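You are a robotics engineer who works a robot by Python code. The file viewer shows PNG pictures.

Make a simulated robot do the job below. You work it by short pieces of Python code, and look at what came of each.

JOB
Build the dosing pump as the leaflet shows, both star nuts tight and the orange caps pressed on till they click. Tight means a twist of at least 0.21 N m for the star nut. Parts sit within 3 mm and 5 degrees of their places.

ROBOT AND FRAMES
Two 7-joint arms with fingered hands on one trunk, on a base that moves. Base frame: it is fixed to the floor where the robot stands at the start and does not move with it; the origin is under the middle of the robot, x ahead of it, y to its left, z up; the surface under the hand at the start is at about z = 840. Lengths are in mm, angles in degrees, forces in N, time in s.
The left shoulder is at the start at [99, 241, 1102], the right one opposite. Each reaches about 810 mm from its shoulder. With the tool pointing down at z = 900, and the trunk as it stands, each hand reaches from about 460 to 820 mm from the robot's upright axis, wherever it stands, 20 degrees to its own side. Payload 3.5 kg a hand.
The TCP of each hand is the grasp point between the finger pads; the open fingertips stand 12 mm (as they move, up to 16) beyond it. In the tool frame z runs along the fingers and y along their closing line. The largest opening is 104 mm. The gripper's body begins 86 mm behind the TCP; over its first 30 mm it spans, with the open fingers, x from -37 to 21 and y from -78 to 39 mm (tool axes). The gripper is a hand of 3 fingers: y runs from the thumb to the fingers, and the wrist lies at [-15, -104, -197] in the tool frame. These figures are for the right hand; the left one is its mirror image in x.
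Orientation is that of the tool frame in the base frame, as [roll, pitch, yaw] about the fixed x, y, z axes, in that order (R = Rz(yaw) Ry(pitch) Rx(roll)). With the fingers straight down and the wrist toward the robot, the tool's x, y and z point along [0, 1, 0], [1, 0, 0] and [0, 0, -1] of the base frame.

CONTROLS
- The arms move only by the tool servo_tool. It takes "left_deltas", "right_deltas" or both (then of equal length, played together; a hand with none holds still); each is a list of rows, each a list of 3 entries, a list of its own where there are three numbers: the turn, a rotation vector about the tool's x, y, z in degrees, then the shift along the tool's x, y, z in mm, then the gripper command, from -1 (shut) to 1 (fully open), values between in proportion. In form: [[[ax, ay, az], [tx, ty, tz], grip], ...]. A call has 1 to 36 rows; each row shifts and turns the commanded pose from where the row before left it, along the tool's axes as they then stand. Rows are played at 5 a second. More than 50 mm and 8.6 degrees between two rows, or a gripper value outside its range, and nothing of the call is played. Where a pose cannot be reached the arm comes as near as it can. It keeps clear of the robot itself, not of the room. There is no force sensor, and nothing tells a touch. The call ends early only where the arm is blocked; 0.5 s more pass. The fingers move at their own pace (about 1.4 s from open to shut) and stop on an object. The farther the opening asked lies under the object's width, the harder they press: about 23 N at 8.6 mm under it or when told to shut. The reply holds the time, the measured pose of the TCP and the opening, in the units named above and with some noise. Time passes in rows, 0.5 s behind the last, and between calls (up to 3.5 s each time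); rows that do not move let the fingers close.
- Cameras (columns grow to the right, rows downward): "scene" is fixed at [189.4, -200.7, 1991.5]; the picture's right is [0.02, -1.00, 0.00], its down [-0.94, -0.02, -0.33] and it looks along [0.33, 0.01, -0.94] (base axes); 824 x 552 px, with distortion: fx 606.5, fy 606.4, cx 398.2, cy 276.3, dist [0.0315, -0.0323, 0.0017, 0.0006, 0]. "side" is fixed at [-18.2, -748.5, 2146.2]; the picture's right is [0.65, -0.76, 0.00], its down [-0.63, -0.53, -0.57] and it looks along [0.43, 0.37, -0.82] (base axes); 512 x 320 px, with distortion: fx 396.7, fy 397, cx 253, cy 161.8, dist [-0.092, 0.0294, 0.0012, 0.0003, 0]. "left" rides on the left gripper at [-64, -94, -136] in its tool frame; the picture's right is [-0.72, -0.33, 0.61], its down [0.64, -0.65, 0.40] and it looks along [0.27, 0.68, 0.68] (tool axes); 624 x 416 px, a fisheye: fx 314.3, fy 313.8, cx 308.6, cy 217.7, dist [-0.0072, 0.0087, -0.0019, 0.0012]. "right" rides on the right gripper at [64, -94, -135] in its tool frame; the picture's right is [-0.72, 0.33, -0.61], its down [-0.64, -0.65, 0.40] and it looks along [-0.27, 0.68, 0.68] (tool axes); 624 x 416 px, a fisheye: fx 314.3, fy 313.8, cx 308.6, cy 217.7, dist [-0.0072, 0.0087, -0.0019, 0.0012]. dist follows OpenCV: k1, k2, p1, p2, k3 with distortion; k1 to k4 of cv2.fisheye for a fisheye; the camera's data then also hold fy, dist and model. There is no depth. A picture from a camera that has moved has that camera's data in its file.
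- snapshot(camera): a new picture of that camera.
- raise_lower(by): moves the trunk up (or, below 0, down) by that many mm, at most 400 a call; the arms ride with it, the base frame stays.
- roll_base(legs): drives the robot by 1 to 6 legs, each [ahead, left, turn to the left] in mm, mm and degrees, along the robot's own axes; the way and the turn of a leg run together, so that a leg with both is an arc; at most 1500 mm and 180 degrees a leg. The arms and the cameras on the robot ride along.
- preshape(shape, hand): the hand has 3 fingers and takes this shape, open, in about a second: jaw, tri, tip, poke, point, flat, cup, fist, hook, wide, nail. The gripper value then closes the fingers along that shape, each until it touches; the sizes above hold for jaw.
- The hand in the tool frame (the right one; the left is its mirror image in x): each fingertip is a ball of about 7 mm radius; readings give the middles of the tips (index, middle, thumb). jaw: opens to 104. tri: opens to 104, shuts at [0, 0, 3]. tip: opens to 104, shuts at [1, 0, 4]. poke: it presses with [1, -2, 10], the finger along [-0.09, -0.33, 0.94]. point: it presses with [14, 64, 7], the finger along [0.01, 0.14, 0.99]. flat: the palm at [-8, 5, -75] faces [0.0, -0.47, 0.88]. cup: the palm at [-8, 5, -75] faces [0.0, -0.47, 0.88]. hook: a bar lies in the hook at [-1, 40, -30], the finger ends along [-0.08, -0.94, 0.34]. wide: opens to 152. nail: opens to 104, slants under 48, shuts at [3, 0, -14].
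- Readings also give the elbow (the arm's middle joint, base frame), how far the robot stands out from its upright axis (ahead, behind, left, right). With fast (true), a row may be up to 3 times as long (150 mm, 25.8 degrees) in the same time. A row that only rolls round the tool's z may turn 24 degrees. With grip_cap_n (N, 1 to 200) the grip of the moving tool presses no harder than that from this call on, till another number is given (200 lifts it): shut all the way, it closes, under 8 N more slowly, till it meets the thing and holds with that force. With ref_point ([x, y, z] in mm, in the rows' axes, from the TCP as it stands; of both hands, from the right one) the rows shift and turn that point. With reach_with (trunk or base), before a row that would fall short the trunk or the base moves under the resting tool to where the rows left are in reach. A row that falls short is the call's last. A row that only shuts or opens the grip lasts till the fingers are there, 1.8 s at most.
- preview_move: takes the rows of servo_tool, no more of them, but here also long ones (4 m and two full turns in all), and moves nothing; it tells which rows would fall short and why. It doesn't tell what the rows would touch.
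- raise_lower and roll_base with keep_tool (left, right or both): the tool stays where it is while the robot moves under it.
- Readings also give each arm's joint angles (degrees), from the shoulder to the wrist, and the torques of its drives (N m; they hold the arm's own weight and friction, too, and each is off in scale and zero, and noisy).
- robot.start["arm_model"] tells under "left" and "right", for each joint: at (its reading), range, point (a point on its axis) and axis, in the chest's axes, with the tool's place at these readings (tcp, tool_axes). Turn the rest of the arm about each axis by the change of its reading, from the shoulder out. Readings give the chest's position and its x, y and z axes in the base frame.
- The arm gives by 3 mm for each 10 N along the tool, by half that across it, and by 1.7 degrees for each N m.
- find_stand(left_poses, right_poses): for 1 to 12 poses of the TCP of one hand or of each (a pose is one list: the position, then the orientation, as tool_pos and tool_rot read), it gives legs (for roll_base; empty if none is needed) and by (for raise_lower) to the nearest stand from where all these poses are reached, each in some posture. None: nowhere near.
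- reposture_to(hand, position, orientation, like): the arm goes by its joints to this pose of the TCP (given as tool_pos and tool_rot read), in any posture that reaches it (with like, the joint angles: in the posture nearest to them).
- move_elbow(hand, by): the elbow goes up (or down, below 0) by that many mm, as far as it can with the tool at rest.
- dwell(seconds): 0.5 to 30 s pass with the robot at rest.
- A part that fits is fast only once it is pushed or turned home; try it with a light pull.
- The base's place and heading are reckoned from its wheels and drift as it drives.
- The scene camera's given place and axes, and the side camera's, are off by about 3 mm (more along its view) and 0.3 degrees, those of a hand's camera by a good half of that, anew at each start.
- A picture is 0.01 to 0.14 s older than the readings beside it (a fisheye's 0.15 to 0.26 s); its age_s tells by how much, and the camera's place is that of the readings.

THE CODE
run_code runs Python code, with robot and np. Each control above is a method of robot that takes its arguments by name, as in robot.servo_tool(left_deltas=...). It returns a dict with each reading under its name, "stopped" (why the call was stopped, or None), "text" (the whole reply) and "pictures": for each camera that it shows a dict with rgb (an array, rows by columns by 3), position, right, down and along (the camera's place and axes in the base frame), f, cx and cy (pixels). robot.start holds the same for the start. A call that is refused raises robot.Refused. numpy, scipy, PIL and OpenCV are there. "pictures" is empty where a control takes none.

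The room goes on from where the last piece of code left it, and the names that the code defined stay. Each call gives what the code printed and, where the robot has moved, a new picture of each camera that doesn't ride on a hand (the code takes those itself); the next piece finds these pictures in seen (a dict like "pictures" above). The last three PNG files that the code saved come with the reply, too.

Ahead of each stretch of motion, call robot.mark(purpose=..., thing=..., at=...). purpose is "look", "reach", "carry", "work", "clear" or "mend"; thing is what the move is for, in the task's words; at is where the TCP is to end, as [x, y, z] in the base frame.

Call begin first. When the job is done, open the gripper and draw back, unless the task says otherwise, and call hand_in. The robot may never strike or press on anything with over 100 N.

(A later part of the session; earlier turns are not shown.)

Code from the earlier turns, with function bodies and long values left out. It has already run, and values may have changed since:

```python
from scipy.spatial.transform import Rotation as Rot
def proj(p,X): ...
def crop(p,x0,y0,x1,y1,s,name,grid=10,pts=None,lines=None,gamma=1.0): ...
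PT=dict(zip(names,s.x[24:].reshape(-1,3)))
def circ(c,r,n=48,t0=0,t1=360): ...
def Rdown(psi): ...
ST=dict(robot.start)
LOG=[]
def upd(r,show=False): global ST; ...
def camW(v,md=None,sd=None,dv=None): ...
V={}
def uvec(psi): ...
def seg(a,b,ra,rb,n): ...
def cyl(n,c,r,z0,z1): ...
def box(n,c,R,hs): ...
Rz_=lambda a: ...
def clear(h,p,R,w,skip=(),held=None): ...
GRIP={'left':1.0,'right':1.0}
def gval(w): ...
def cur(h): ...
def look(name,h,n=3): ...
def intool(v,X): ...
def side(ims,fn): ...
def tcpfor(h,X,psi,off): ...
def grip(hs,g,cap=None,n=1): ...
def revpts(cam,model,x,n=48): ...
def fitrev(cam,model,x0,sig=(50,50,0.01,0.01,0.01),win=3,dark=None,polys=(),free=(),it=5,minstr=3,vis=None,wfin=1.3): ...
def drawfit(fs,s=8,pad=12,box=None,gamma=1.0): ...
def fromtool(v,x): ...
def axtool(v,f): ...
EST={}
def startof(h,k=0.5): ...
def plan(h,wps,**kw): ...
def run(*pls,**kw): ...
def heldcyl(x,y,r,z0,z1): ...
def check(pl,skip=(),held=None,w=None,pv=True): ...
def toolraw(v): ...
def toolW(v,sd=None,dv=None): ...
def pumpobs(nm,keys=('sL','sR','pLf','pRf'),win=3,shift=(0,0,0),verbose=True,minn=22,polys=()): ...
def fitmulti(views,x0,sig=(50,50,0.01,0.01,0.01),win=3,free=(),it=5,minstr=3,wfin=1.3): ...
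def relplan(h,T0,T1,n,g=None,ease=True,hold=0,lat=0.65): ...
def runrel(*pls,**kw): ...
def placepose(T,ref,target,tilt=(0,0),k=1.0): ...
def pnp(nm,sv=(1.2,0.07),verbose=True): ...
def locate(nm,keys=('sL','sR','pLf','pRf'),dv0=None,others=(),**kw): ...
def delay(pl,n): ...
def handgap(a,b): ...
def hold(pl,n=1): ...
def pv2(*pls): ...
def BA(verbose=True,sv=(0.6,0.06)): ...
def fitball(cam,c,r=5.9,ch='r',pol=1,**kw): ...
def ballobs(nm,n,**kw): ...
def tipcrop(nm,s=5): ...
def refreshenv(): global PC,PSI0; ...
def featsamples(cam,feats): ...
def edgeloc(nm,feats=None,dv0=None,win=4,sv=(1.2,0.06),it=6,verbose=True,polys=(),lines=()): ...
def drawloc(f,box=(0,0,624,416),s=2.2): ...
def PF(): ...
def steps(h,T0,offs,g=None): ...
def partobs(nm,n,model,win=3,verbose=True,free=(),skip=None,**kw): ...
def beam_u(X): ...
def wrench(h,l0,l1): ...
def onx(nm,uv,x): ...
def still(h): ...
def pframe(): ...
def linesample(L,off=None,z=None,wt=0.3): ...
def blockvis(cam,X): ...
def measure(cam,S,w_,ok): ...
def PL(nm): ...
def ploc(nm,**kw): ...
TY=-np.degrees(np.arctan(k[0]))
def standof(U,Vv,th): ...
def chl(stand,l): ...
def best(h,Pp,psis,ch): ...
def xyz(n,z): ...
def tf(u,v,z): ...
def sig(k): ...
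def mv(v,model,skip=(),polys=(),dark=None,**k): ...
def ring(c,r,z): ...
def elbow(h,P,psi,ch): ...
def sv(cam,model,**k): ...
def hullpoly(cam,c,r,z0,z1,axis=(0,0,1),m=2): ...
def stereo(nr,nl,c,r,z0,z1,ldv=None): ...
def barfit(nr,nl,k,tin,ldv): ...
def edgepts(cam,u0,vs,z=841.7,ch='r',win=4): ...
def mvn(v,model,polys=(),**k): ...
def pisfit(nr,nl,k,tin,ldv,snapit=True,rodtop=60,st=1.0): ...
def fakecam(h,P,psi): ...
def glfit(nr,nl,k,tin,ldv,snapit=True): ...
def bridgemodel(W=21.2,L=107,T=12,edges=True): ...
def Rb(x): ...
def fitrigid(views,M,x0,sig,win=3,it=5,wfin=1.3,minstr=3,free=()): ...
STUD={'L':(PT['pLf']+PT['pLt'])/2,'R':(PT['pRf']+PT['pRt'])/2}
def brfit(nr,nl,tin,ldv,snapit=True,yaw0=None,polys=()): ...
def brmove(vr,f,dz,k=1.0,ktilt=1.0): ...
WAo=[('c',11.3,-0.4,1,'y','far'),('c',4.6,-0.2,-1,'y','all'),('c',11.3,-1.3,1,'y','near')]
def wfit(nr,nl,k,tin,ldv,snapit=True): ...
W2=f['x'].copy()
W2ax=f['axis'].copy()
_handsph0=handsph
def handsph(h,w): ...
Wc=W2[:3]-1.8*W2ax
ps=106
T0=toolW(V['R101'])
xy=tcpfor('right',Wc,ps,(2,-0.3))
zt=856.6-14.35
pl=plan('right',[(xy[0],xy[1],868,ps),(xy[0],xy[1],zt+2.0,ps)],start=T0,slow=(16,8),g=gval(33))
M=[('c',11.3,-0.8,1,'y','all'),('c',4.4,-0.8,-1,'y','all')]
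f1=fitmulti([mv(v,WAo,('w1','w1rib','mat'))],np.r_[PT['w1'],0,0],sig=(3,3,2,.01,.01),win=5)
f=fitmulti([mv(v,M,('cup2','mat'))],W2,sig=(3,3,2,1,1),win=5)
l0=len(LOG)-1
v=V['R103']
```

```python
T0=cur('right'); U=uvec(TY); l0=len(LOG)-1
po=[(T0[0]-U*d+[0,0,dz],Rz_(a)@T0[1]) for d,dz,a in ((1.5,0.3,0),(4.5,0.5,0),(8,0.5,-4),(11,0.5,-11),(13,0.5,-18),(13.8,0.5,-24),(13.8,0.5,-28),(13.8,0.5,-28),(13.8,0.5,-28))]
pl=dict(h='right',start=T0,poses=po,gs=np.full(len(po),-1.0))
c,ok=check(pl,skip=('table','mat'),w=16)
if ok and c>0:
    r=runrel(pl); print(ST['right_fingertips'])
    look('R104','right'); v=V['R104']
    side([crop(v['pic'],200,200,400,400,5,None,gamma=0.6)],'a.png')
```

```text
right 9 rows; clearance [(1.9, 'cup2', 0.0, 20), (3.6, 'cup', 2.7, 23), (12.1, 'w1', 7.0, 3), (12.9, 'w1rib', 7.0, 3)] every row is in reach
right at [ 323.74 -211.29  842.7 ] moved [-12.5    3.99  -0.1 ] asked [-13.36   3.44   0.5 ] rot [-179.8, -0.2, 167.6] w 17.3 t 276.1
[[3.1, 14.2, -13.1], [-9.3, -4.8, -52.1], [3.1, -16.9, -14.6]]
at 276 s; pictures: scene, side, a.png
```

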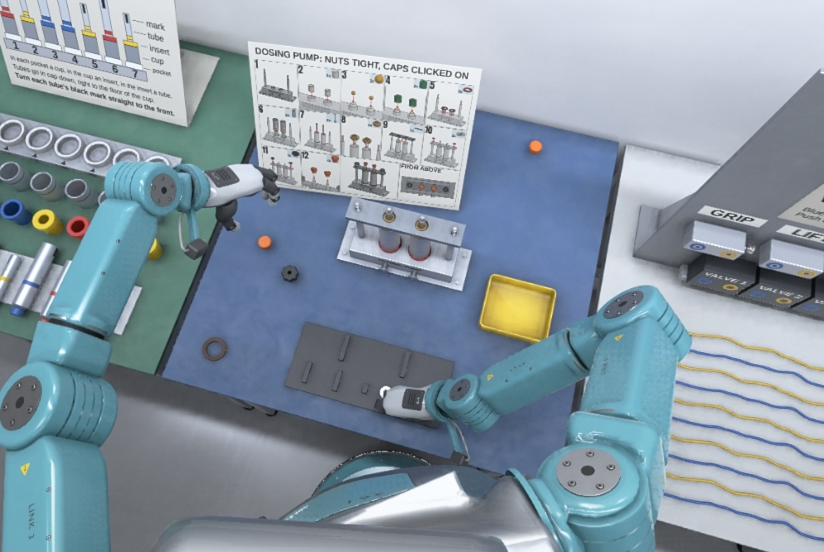

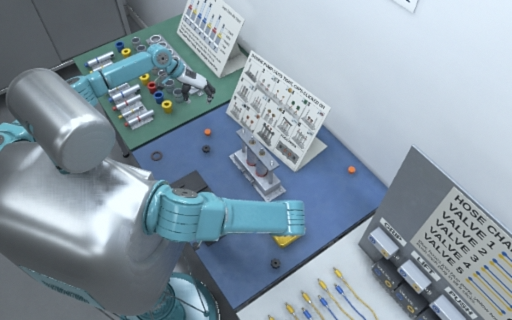

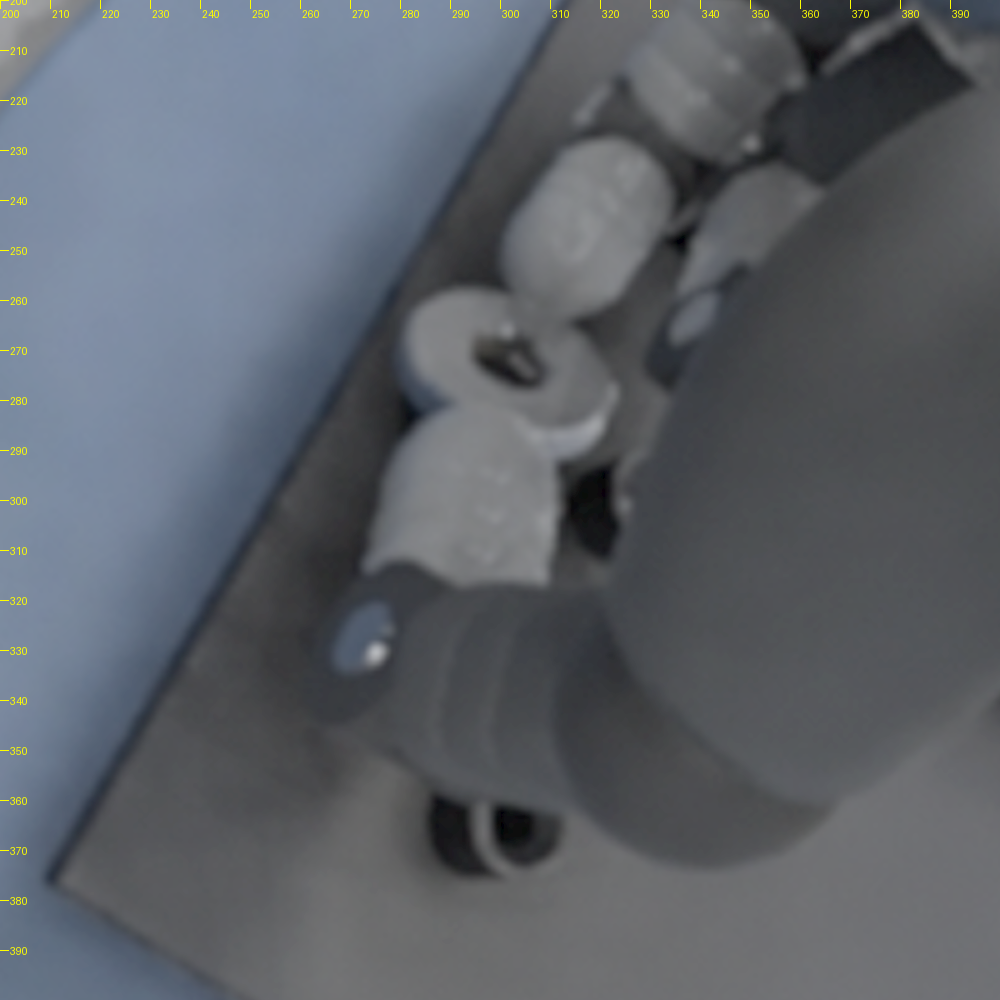

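```python
r=upd(robot.servo_tool(right_deltas=[[[0,0,0],[0,0,0.8],-1],[[0,0,0],[0,0,0],gval(33)],[[0,0,0],[0,0,0],gval(33)]])); GRIP['right']=gval(33)
print(ST['right_width'],ST['right_fingertips'],cur('right')[0],ST['time'])
look('R105','right'); v=V['R105']
WAo=[('c',11.3,-0.5,1,'y','far'),('c',4.5,-0.3,-1,'y','near'),('c',11.3,-1.3,0,'y','near')]
f=fitmulti([mv(v,WAo,('mat','cup2','cup'))],np.r_[321.5,-211.5,849.2,0,0],sig=(5,5,.5,2,2),win=7,it=7); X=f['x'][:3]; print(f['x'],f['rms'],f['n'],intool(v,X),X@uvec(TY),X@uvec(TY+90))
side([drawfit(f['per'][0],s=5,box=(200,200,400,400),gamma=0.6)],'a.png')
```

```text
33.1 [[1.6, 23.7, -13.8], [-8.2, -3.9, -48.4], [2.2, -23.4, -14.5]] [ 324.04 -210.29  840.8 ] 277.6
[ 323.93 -210.77  849.72    1.29   -0.5 ] 0.1 [24, 24, 14] [ 0.15 -0.29 -8.33] 366.2230623606051 -123.42736360403195
at 278 s; pictures: scene, side, a.png
```

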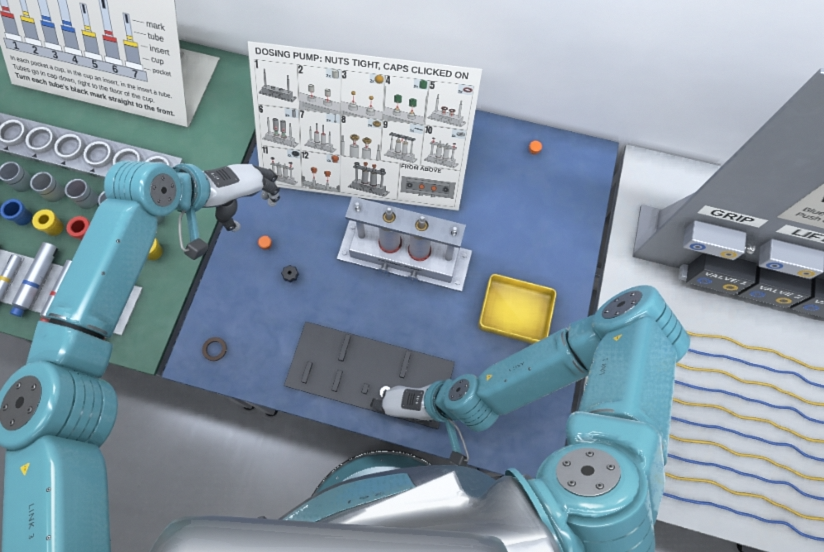

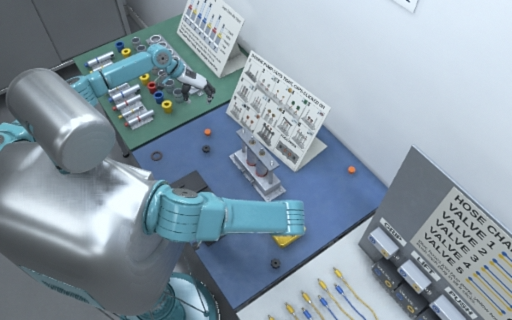

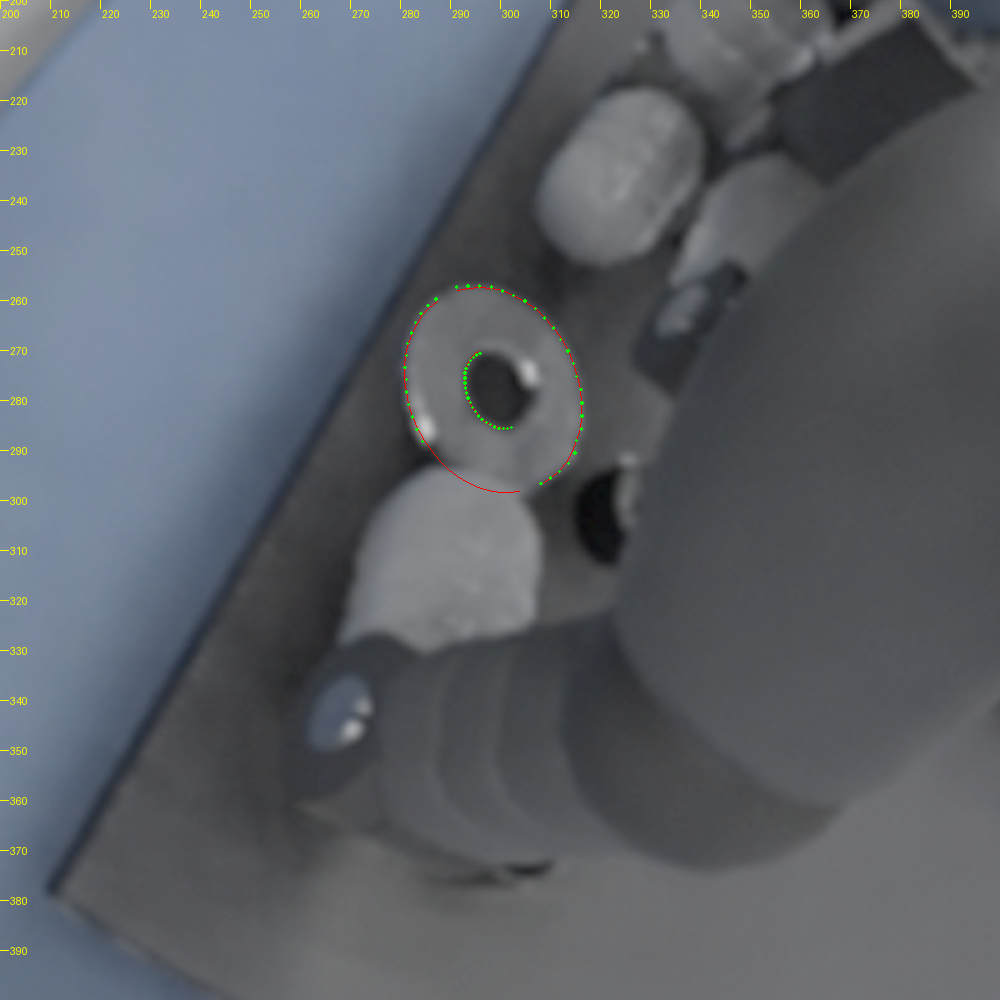

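```python
l0=len(LOG)-1; g=gval(33)
r=upd(robot.servo_tool(right_deltas=[[[0,0,0],[-1.4,0,0],g],[[0,0,0],[-0.9,0,0.8],g],[[0,0,0],[0,0,1.4],g],[[0,0,0],[0,0,0],g],[[0,0,0],[0,0,0],g]]))
print(ST['right_width'],ST['right_fingertips'],cur('right')[0],wrench('right',LOG[l0],LOG[-1]),ST['time'])
look('R106','right'); v=V['R106']
f=fitmulti([mv(v,WAo,('mat','cup2','cup'))],np.r_[X,0,0],sig=(5,5,2,.1,.1),win=5,it=7); print(f['x'],f['rms'],f['n'],intool(v,f['x'][:3]))
side([drawfit(f['per'][0],s=6,box=(240,200,380,360),gamma=0.6)],'a.png')
```

```text
33.1 [[1.6, 23.7, -13.8], [-9.2, -3.9, -47.0], [2.2, -23.4, -14.5]] [ 326.54 -212.99  839.3 ] (array([-0.13, -0.82,  1.61]), array([ 0.2 ,  0.14, -0.28, -0.08, -0.04, -0.01,  0.06])) 278.7
[ 323.04 -211.94  851.8     0.     -0.  ] 0.15 [24, 24, 18] [  3.62  -0.6  -12.26]
at 279 s; pictures: scene, side, a.png
```

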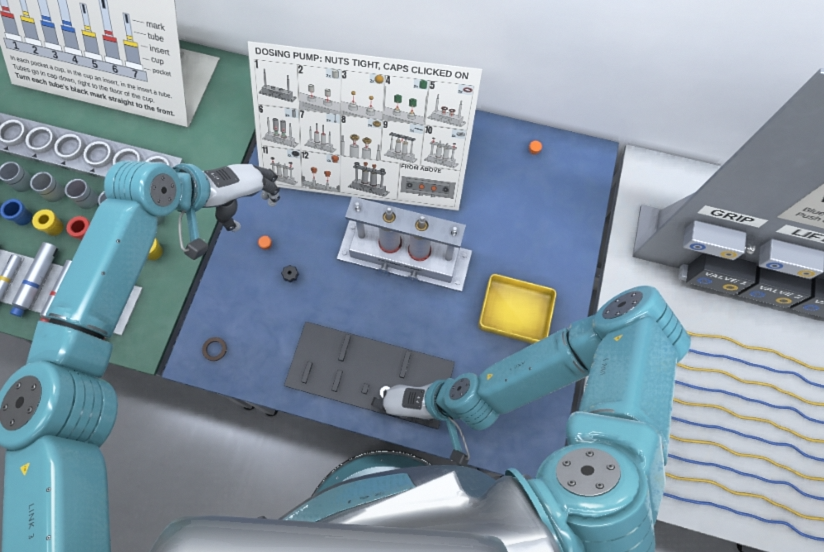

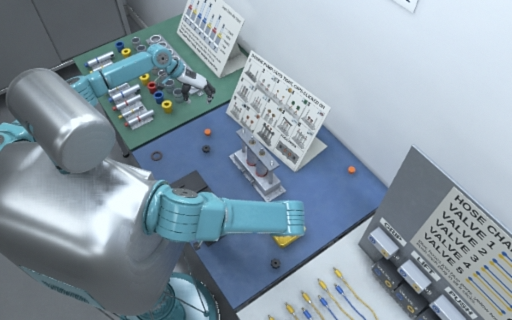

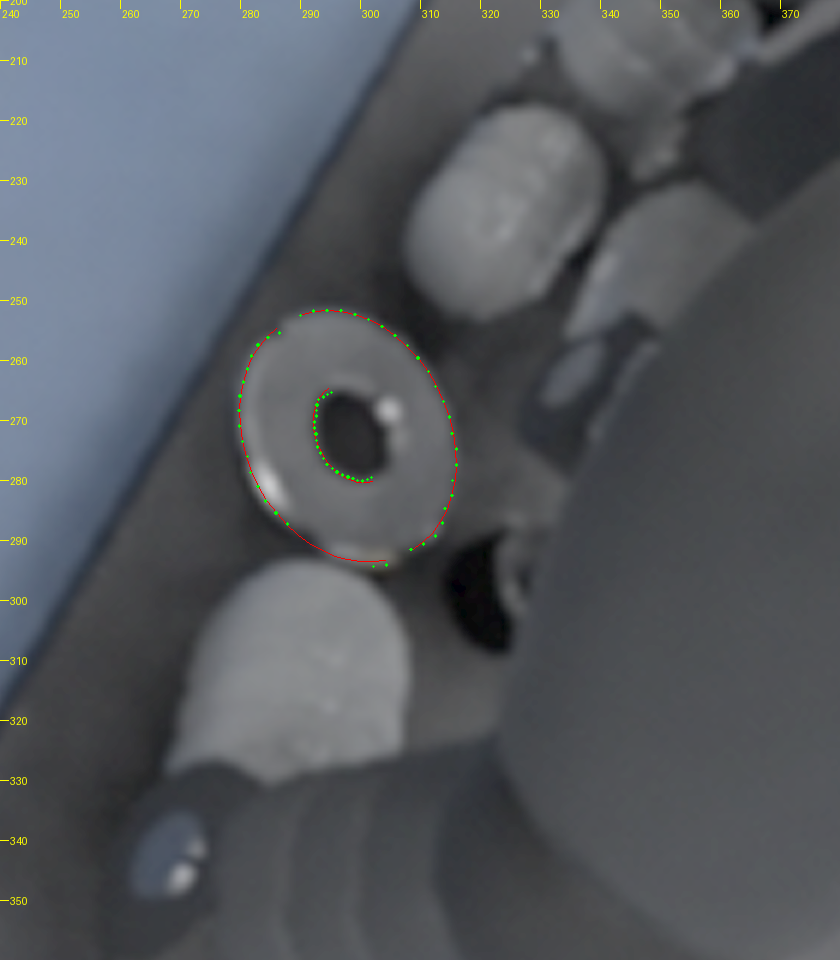

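```python
r=upd(robot.servo_tool(right_deltas=[[[0,0,0],[0,0,1.5],g],[[0,0,0],[0,0,0],g],[[0,0,0],[0,0,0],g]]))
print(ST['right_width'],ST['right_fingertips'],cur('right')[0],wrench('right',LOG[l0],LOG[-1]),ST['time'])
look('R107','right'); v=V['R107']
f=fitmulti([mv(v,WAo,('mat','cup2','cup'))],np.r_[X,0,0],sig=(5,5,2,.1,.1),win=5,it=7); print(f['x'],f['rms'],f['n'],intool(v,f['x'][:3]))
side([drawfit(f['per'][0],s=6,box=(240,200,380,360),gamma=0.6)],'a.png')
```

```text
33.1 [[1.6, 23.7, -13.8], [-9.2, -3.9, -47.0], [2.2, -23.4, -14.5]] [ 327.24 -210.09  838.7 ] (array([0.06, 0.47, 1.  ]), array([ 0.66, -0.2 , -0.14, -0.02,  0.02,  0.  ,  0.  ])) 279.5
[ 323.06 -210.9   851.94    0.01   -0.02] 0.2 [24, 24, 20] [  3.51  -0.73 -13.22]
at 280 s; pictures: scene, side, a.png
```

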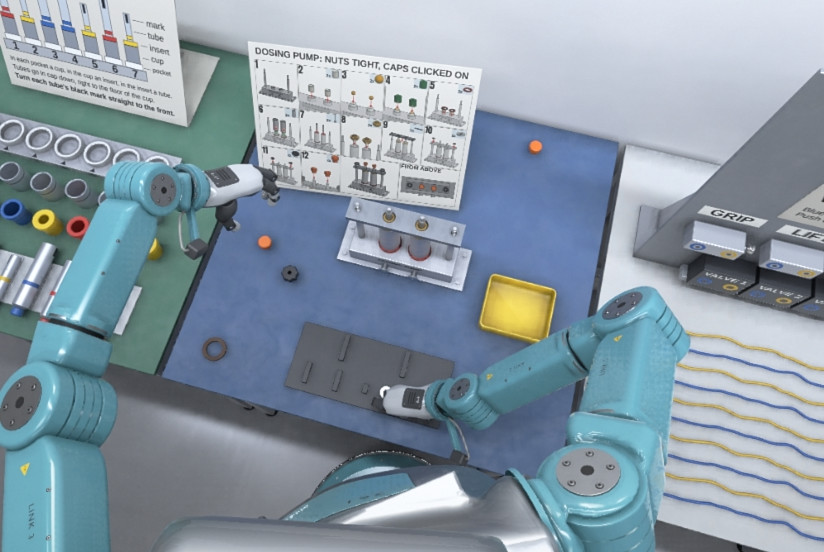

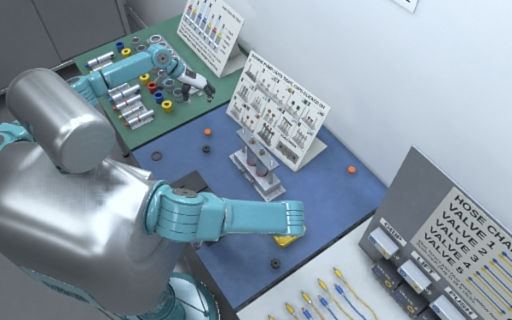

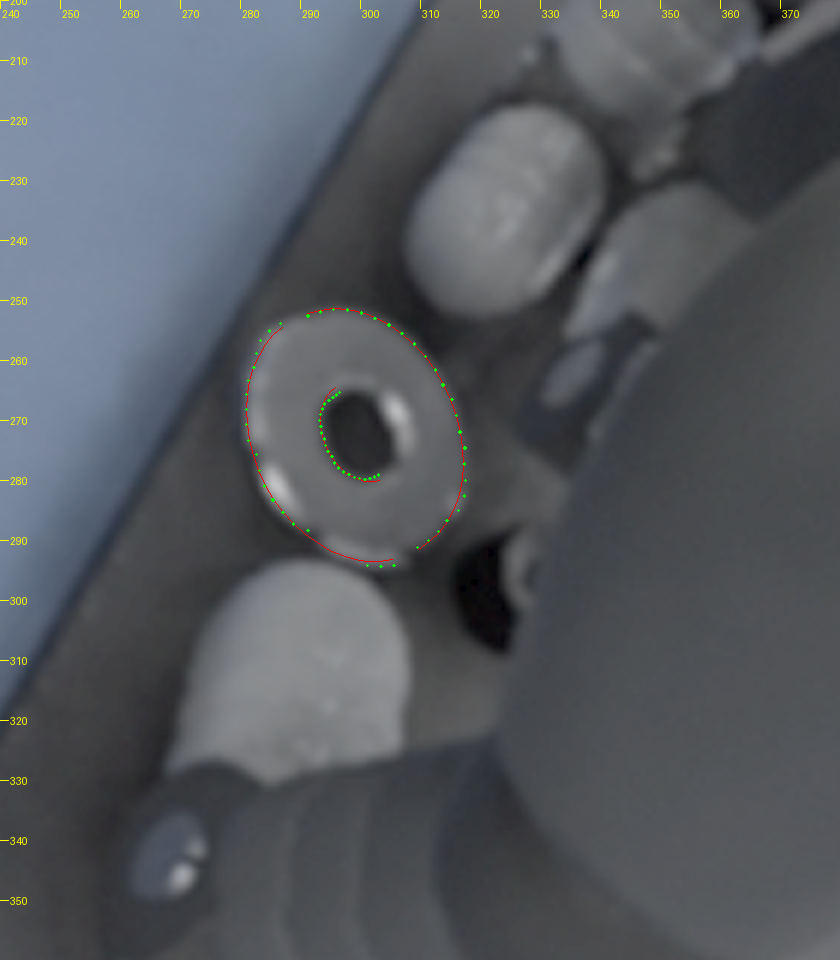

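```python
r=upd(robot.servo_tool(right_deltas=[[[0,0,0],[0,0,1.6],g],[[0,0,0],[0,0,0],g],[[0,0,0],[0,0,0],g]]))
print(ST['right_width'],ST['right_fingertips'],cur('right')[0],wrench('right',LOG[l0],LOG[-1]),ST['time'])
look('R108','right'); v=V['R108']
f=fitmulti([mv(v,WAo,('mat','cup2','cup'))],np.r_[X,0,0],sig=(5,5,2,.1,.1),win=5,it=7); print(f['x'],f['rms'],f['n'],intool(v,f['x'][:3]))
side([drawfit(f['per'][0],s=6,box=(240,200,380,360),gamma=0.6)],'a.png')
```

```text
33.2 [[1.6, 23.7, -13.8], [-9.2, -3.9, -47.0], [2.2, -23.4, -14.5]] [ 326.94 -209.89  838.6 ] (array([0.77, 0.39, 3.28]), array([ 0.76, -0.08, -0.32, -0.09, -0.01, -0.02,  0.09])) 280.3
[ 324.07 -210.38  851.9     0.02   -0.  ] 0.15 [24, 24, 19] [  3.18  -0.63 -13.06]
at 280 s; pictures: scene, side, a.png
```

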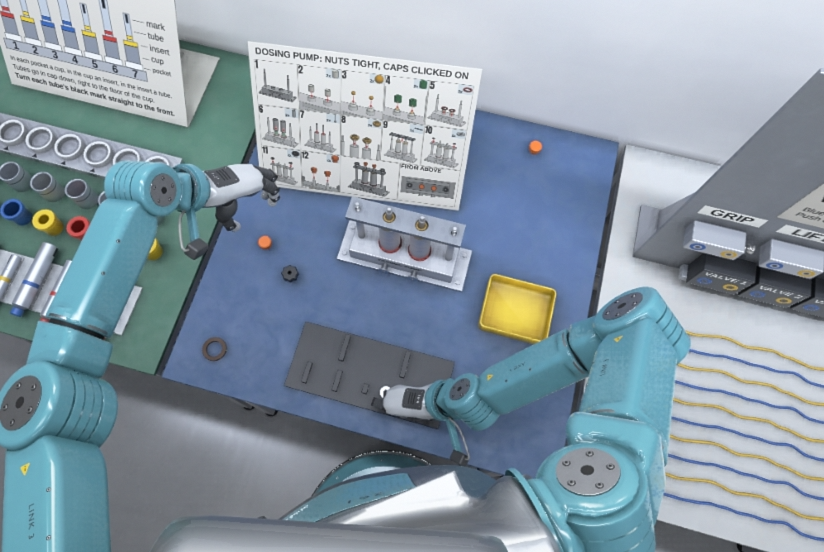

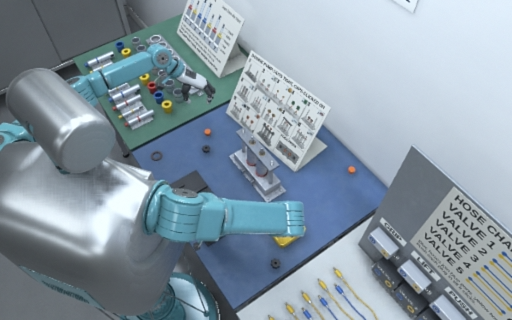

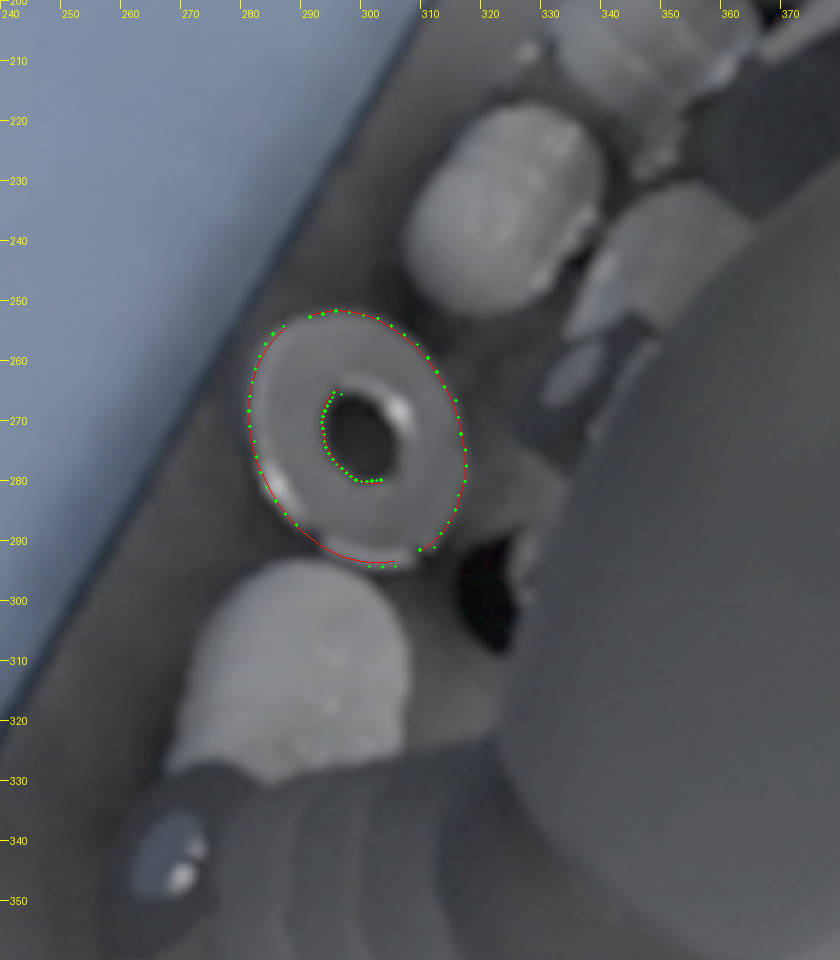

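```python
r=grip(['right'],-1,cap=5,n=3)
look('R109','right')
r=upd(robot.servo_tool(right_deltas=[[[0,0,0],[0,0,-z],-1] for z in (4,8,0,0,0,0)]))
print(ST['right_width'],ST['right_fingertips'],cur('right')[0],ST['time'])
look('R110','right')
side([crop(V[n]['pic'],250,215,350,335,7,None,gamma=0.6) for n in('R109','R110')],'a.png')
```

```text
right w 17.6 [[2.8, 16.5, -13.3], [-8.5, -4.4, -51.0], [2.9, -16.8, -15.1]] [ 324.54 -211.19  838.  ] [-179.9, -0.1, 167.8] t 281.8
15.8 [[2.4, 15.1, -13.1], [-9.1, -3.3, -57.7], [2.7, -18.0, -13.8]] [ 325.94 -211.79  848.5 ] 283.2
at 283 s; pictures: scene, side, a.png
```

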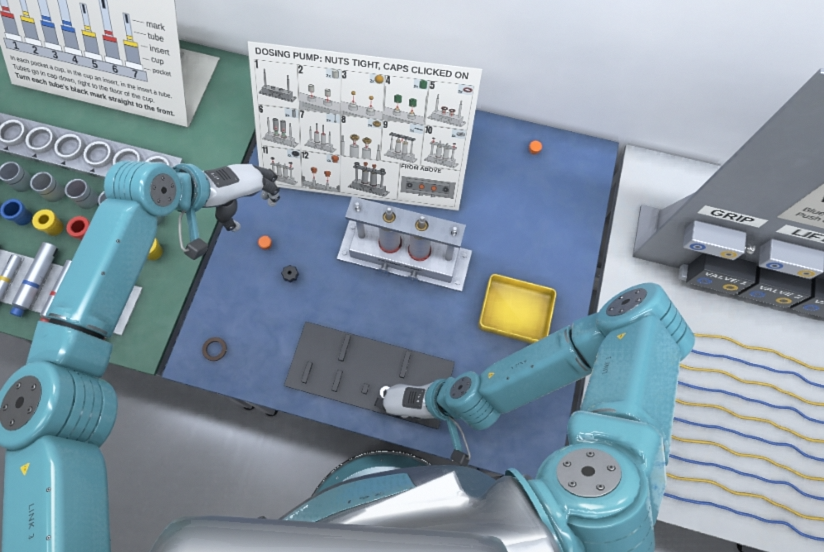

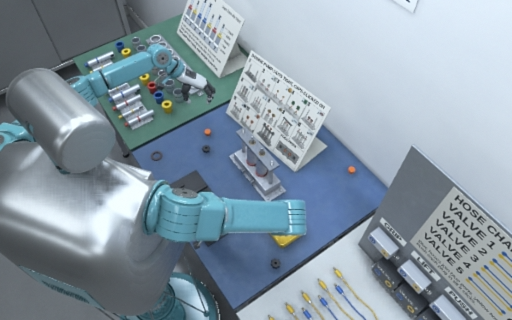

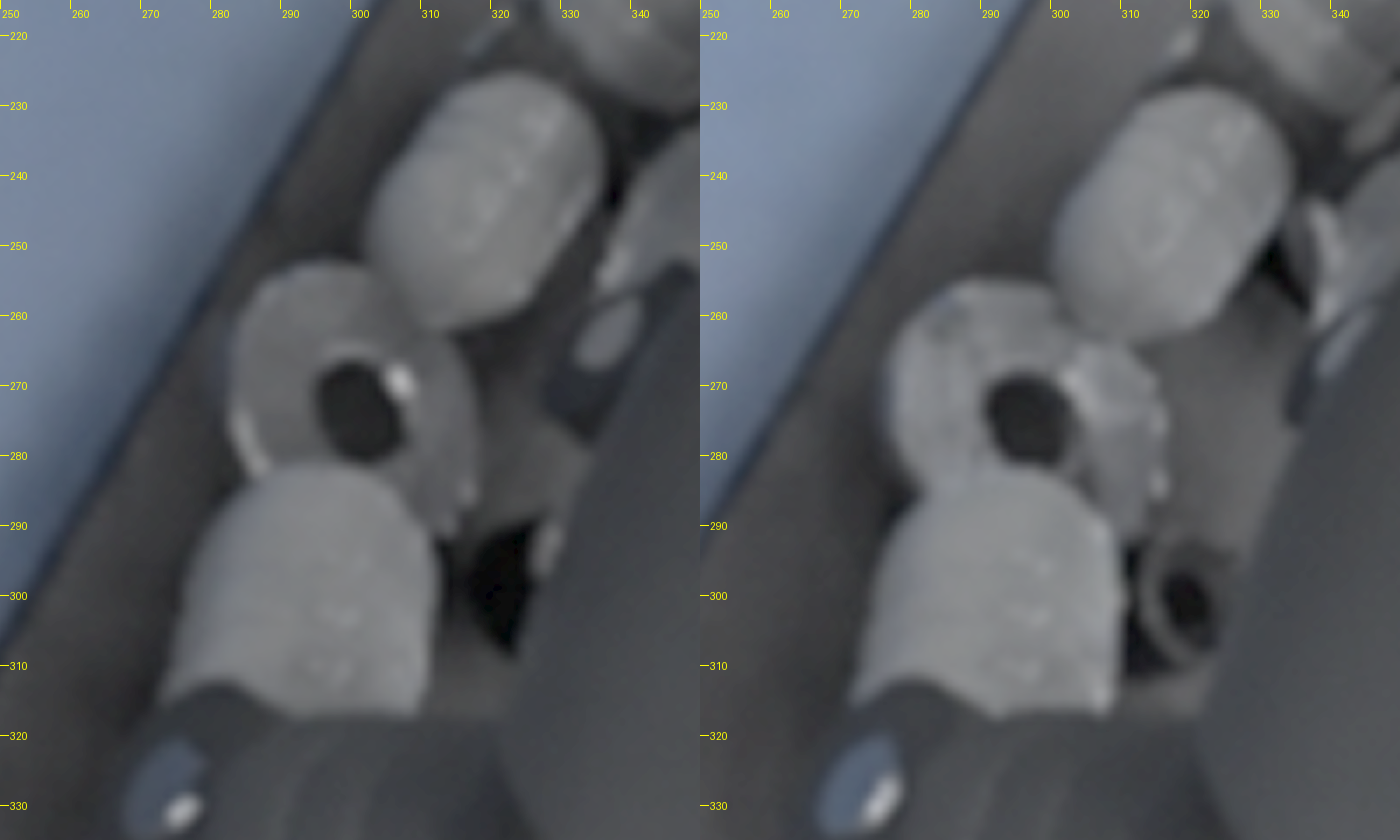

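```python
NP=[[(270,340),(272,305),(280,288),(290,279),(301,279),(311,290),(314,340)],[(298,255),(303,238),(320,222),(340,240),(325,263),(310,267),(301,263)]]
def wnail(nm,t0=(0,0),tin=(2.5,-0.5,-10.3),sz=1.0,extra=()):
    v=V[nm]; M=[('c',11.4,-0.8,0,'y','all'),('c',4.3,-1.2,-1,'y','all')]; best=None
    for t in [t0] if t0 is not None else [(a,b) for a in(-15,0,15) for b in(-15,0,15)]:
        f=fitmulti([mvn(v,M,polys=NP,minstr=2)]+list(extra),np.r_[fromtool(v,tin),t],sig=(3,3,sz,20,20),win=4,it=6)
        if f is not None: print(nm,t,'tool',intool(v,f['x'][:3]),'tilt',f['x'][3:],'tooltilt',axtool(nm,f),f['rms'],f['n'])
        if f is not None and (best is None or f['rms']/sum(f['n'])<best['rms']/sum(best['n'])): best=f
    return best
f9=wnail('R109'); f=wnail('R110',None)
side([drawfit(f9['per'][0],s=10,gamma=0.6),drawfit(f['per'][0],s=10,gamma=0.6)],'a.png')
```

```text
R109 (0, 0) tool [  1.46   0.42 -11.25] tilt [ 1.88 -1.78] tooltilt [ 1.5  -2.27] 0.35 [27, 38]
R110 (-15, -15) tool [  2.92  -1.46 -10.84] tilt [ -1.06 -10.81] tooltilt [10.94 -1.48] 0.15 [27, 30]
R110 (-15, 0) tool [  3.26  -2.65 -10.03] tilt [ 59.19 -43.56] tooltilt [ 54.64 -72.28] 0.15 [27, 30]
R110 (-15, 15) tool [  2.92  -1.48 -10.86] tilt [ -1.03 -10.74] tooltilt [10.87 -1.49] 0.15 [27, 30]
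R110 (0, -15) tool [  2.9   -1.44 -10.79] tilt [ -0.92 -10.78] tooltilt [10.88 -1.61] 0.15 [27, 30]
R110 (0, 0) tool [  2.91  -1.46 -10.83] tilt [ -0.91 -10.75] tooltilt [10.85 -1.61] 0.15 [27, 30]
R110 (0, 15) tool [  2.91  -1.48 -10.85] tilt [ -0.88 -10.63] tooltilt [10.73 -1.61] 0.15 [27, 30]
R110 (15, -15) tool [  2.9   -1.45 -10.81] tilt [ -0.89 -10.78] tooltilt [10.88 -1.64] 0.15 [27, 30]
R110 (15, 0) tool [  2.91  -1.47 -10.83] tilt [ -0.79 -10.75] tooltilt [10.83 -1.73] 0.15 [27, 30]
R110 (15, 15) tool [  2.9   -1.47 -10.82] tilt [ -0.67 -10.64] tooltilt [10.69 -1.83] 0.16 [27, 30]
at 283 s; pictures: a.png
```

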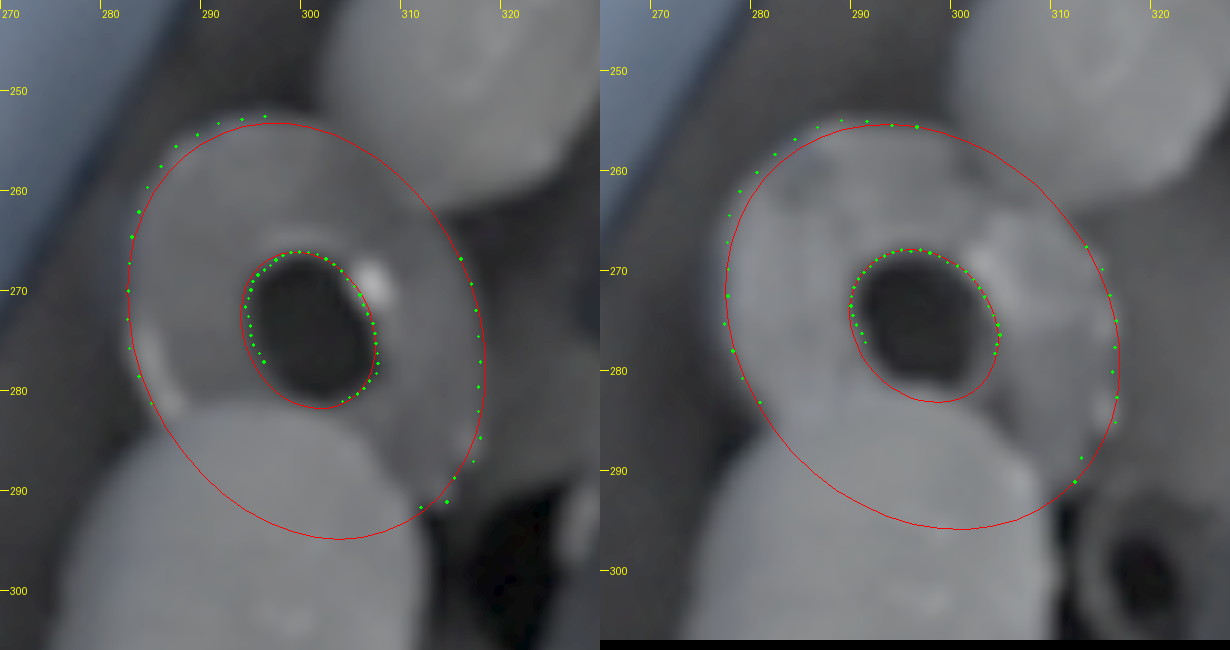

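```python
r=upd(robot.dwell(seconds=1.5)); print(ST['right_width'],ST['right_fingertips'])
look('R111','right'); f=wnail('R111',(0,-10))
side([crop(V[n]['pic'],250,215,350,335,7,None,gamma=0.6) for n in('R110','R111')],'a.png')
```

```text
15.8 [[2.4, 15.1, -13.1], [-9.1, -3.3, -57.7], [2.7, -18.0, -13.8]]
R111 (0, -10) tool [  3.07  -1.66 -11.16] tilt [ -1.49 -10.83] tooltilt [11.06 -1.05] 0.2 [28, 29]
at 285 s; pictures: scene, side, a.png
```

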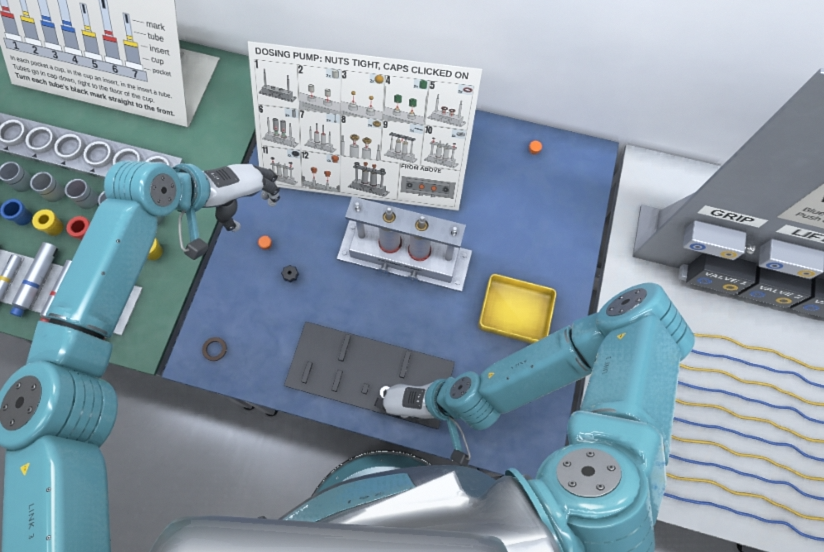

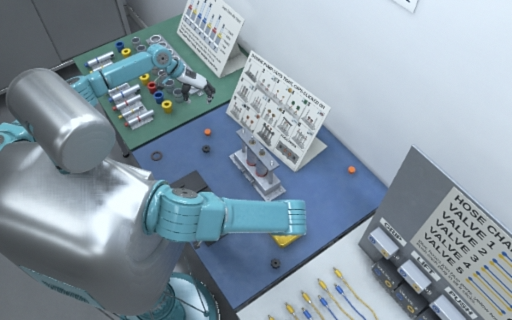

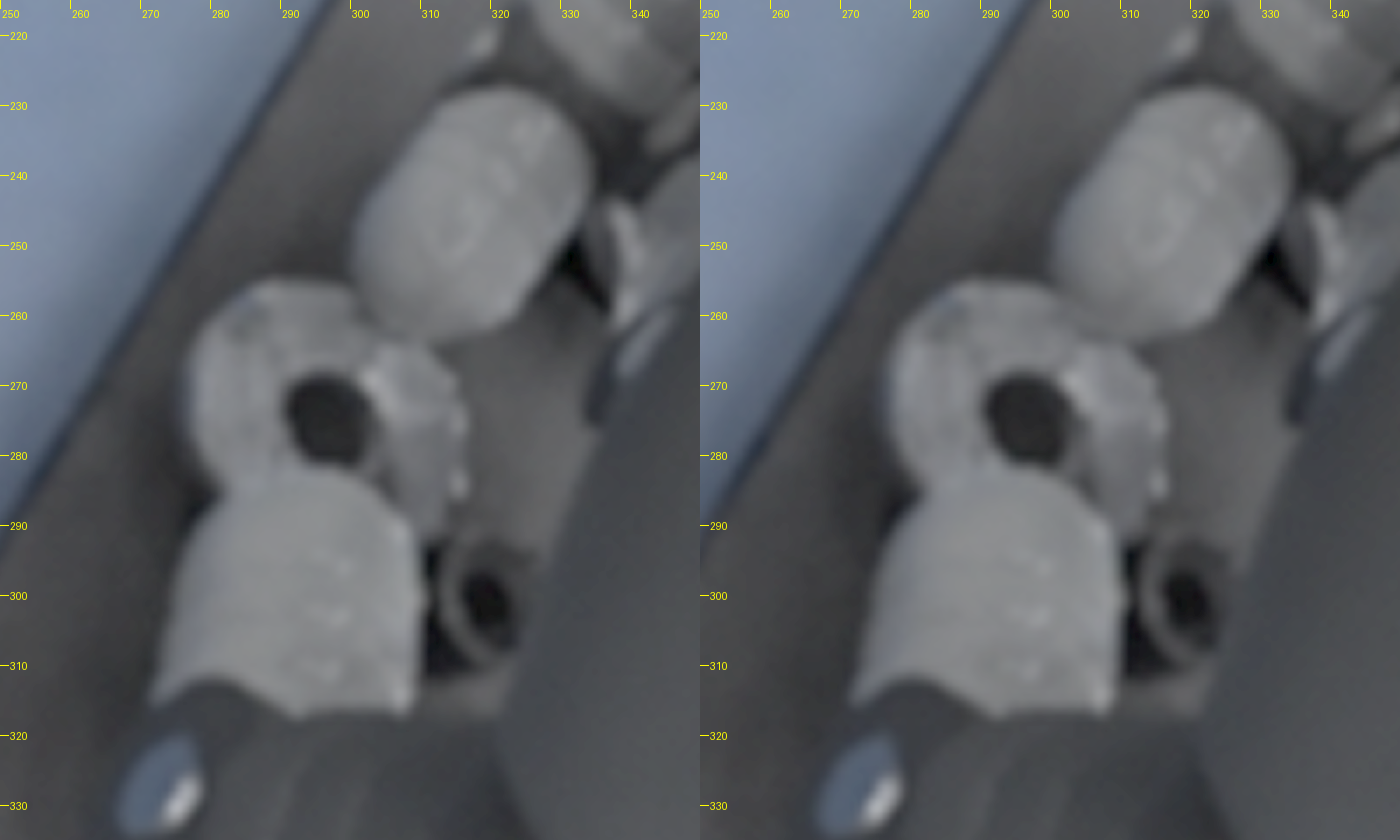

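```python
def lean(pl,a,ref,span=(0.3,0.9)):
    n=len(pl['poses']); q=dict(pl); q['poses']=[]
    for i,(p,R) in enumerate(pl['poses']):
        t=np.clip(((i+1)/n-span[0])/(span[1]-span[0]),0,1); t=t*t*(3-2*t); R2=R@Rot.from_rotvec(np.radians(np.array(a)*t)).as_matrix()
        q['poses'].append((p+R@ref-R2@ref,R2))
    return q
tin=np.array([2.7,-1.2,-10.6]); HW=heldcyl(2.7,-1.2,11.4,-12,-5)
ps=12; xy=tcpfor('right',STUD['R']+np.array([-0.4,0.6,0]),ps,tin[:2]); p0=startof('right')[0]
pl=plan('right',[(p0[0]+2,p0[1]-1,885,74),(410,-235,985,52),(545,-275,1048,22),(xy[0]-7,xy[1]+2,1046,ps),(xy[0],xy[1],1031,ps)],vmax=32,acc=9)
c,ok=check(pl,held=HW,w=16,skip=('table','mat','cup2'))
pl=lean(pl,(0,11,0),tin); ok=pv2(pl)
if c>4 and ok:
    robot.mark(purpose="carry",thing="washer",at=[float(xy[0]),float(xy[1]),1008])
    r=run(hold(pl,2)); print(ST['right_fingertips'],ST['right_joint angles'])
    look('R112','right'); look('L112','left'); vr,vl=V['R112'],V['L112']; ploc('R112'); ploc('L112',dv0=V['L80']['dv'])
    f=wnail('R112',(0,0),tin,0.5); print(f['x'][:3]-np.r_[STUD['R'][:2],1031])
    f['per'][0]['lines']+=[proj(camW(vr),circ(np.r_[STUD['R'][:2],1031],3.8))]
    side([drawfit(f['per'][0],s=9,pad=25,gamma=0.8),crop(vl['pic'],385,5,445,60,14,None)],'a.png')
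```

```text
right 21 rows; clearance [(5.6, 'pRst', 21.0, 55), (11.7, 'w1', 0.0, 3), (13.4, 'w1rib', 0.0, 3), (13.5, 'cup', 0.0, 23)] every row is in reach
['every row is in reach']
right at [ 613.92 -292.4  1029.9 ] err [-1.06 -0.45 -0.78] rot [180.0, -11.0, 102.0] w 15.8 t 289.4
[[2.4, 15.1, -13.1], [-9.1, -3.3, -57.7], [2.7, -18.0, -13.8]] [72.9, 68.4, -102.1, 107.5, 34.8, -40.0, 82.8]
R112 dv [-0.26 -0.75 -0.53  0.02 -0.   -0.12] sd [0.2  0.14 0.36] rms 0.15 [19, 18, 24, 14, 46, 55, 66, 0, 56, 5, 27]
L112 dv [ 0.68  0.52  0.39  0.03 -0.02 -0.05] sd [0.4  0.38 0.68] rms 0.2 [21, 12, 24, 18, 87, 72, 66, 16, 56, 27, 7]
R112 (0, 0) tool [  3.63  -0.85 -10.32] tilt [-5.52  4.31] tooltilt [15.56  5.56] 0.25 [24, 28]
[-1.99  0.11  9.26]
at 289 s; pictures: scene, side, a.png
```

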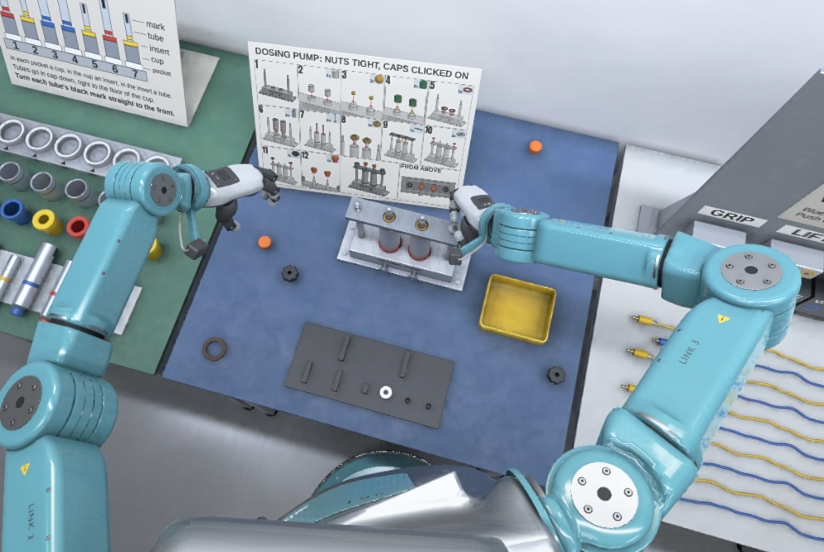

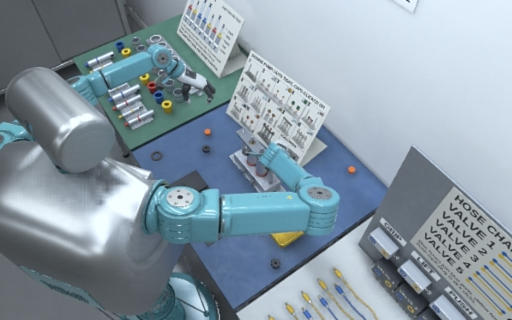

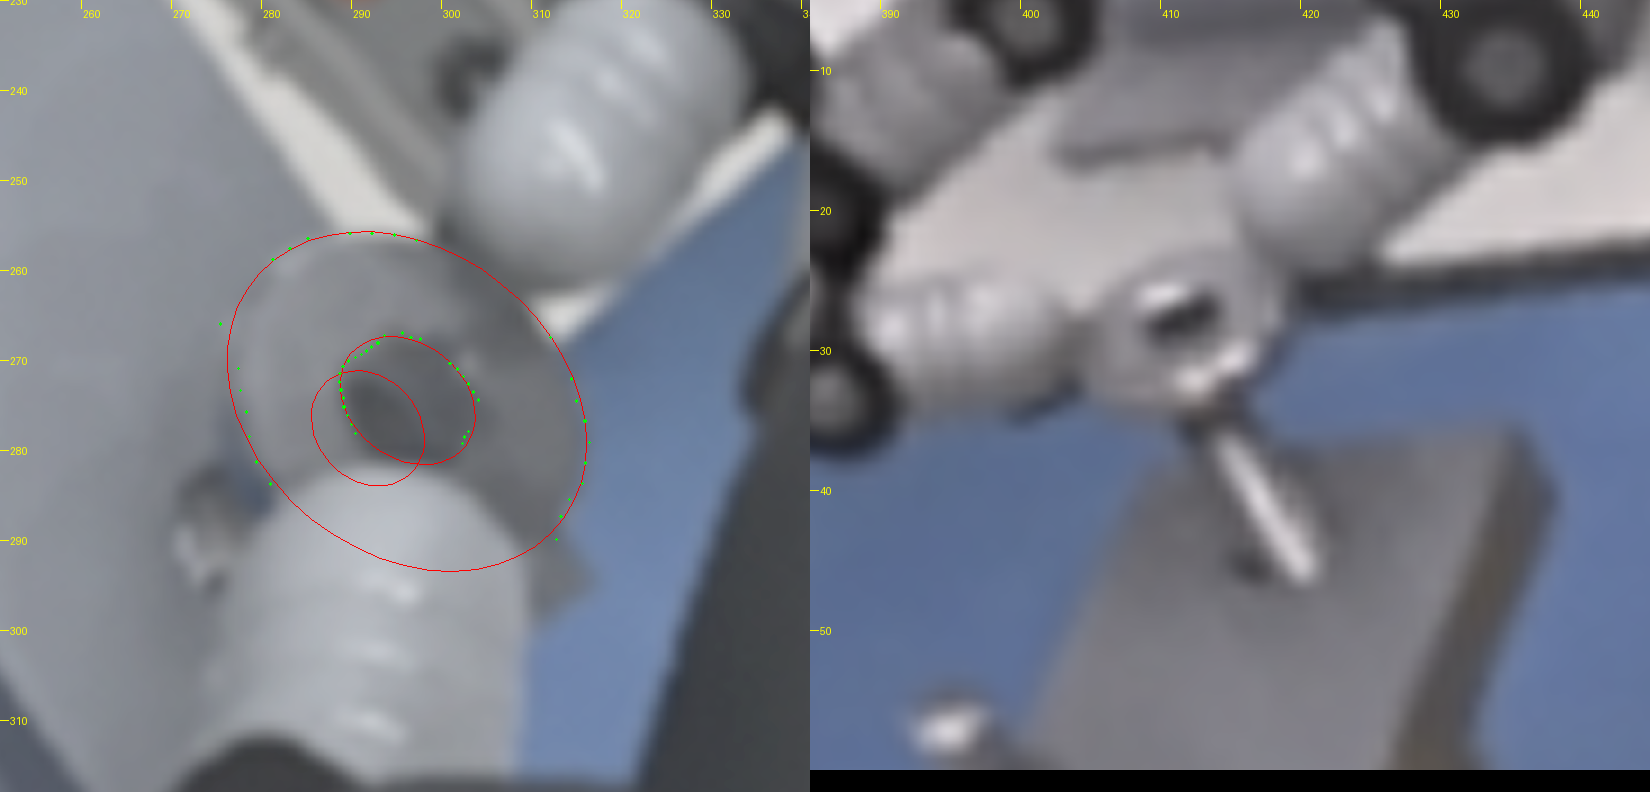

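```python
import inspect
vr=look('R113','right'); vl=look('L113','left')
from PIL import Image
Image.fromarray(camW(vr)['rgb'].astype(np.uint8)).resize((1248,832)).save('a.png')
Image.fromarray(camW(vl)['rgb'].astype(np.uint8)).resize((1248,832)).save('b.png')
print(STUD, cur('right'), NP)
```

```text
{'L': array([ 657.8 , -121.78,  961.1 ]), 'R': array([ 614.08, -292.18,  961.07])} (array([ 613.92, -292.4 , 1029.9 ]), array([[-0.21,  0.98, -0.04],
       [ 0.96,  0.21,  0.19],
       [ 0.19,  0.  , -0.98]])) [[(270, 340), (272, 305), (280, 288), (290, 279), (301, 279), (311, 290), (314, 340)], [(298, 255), (303, 238), (320, 222), (340, 240), (325, 263), (310, 267), (301, 263)]]
at 289 s; pictures: a.png, b.png
```

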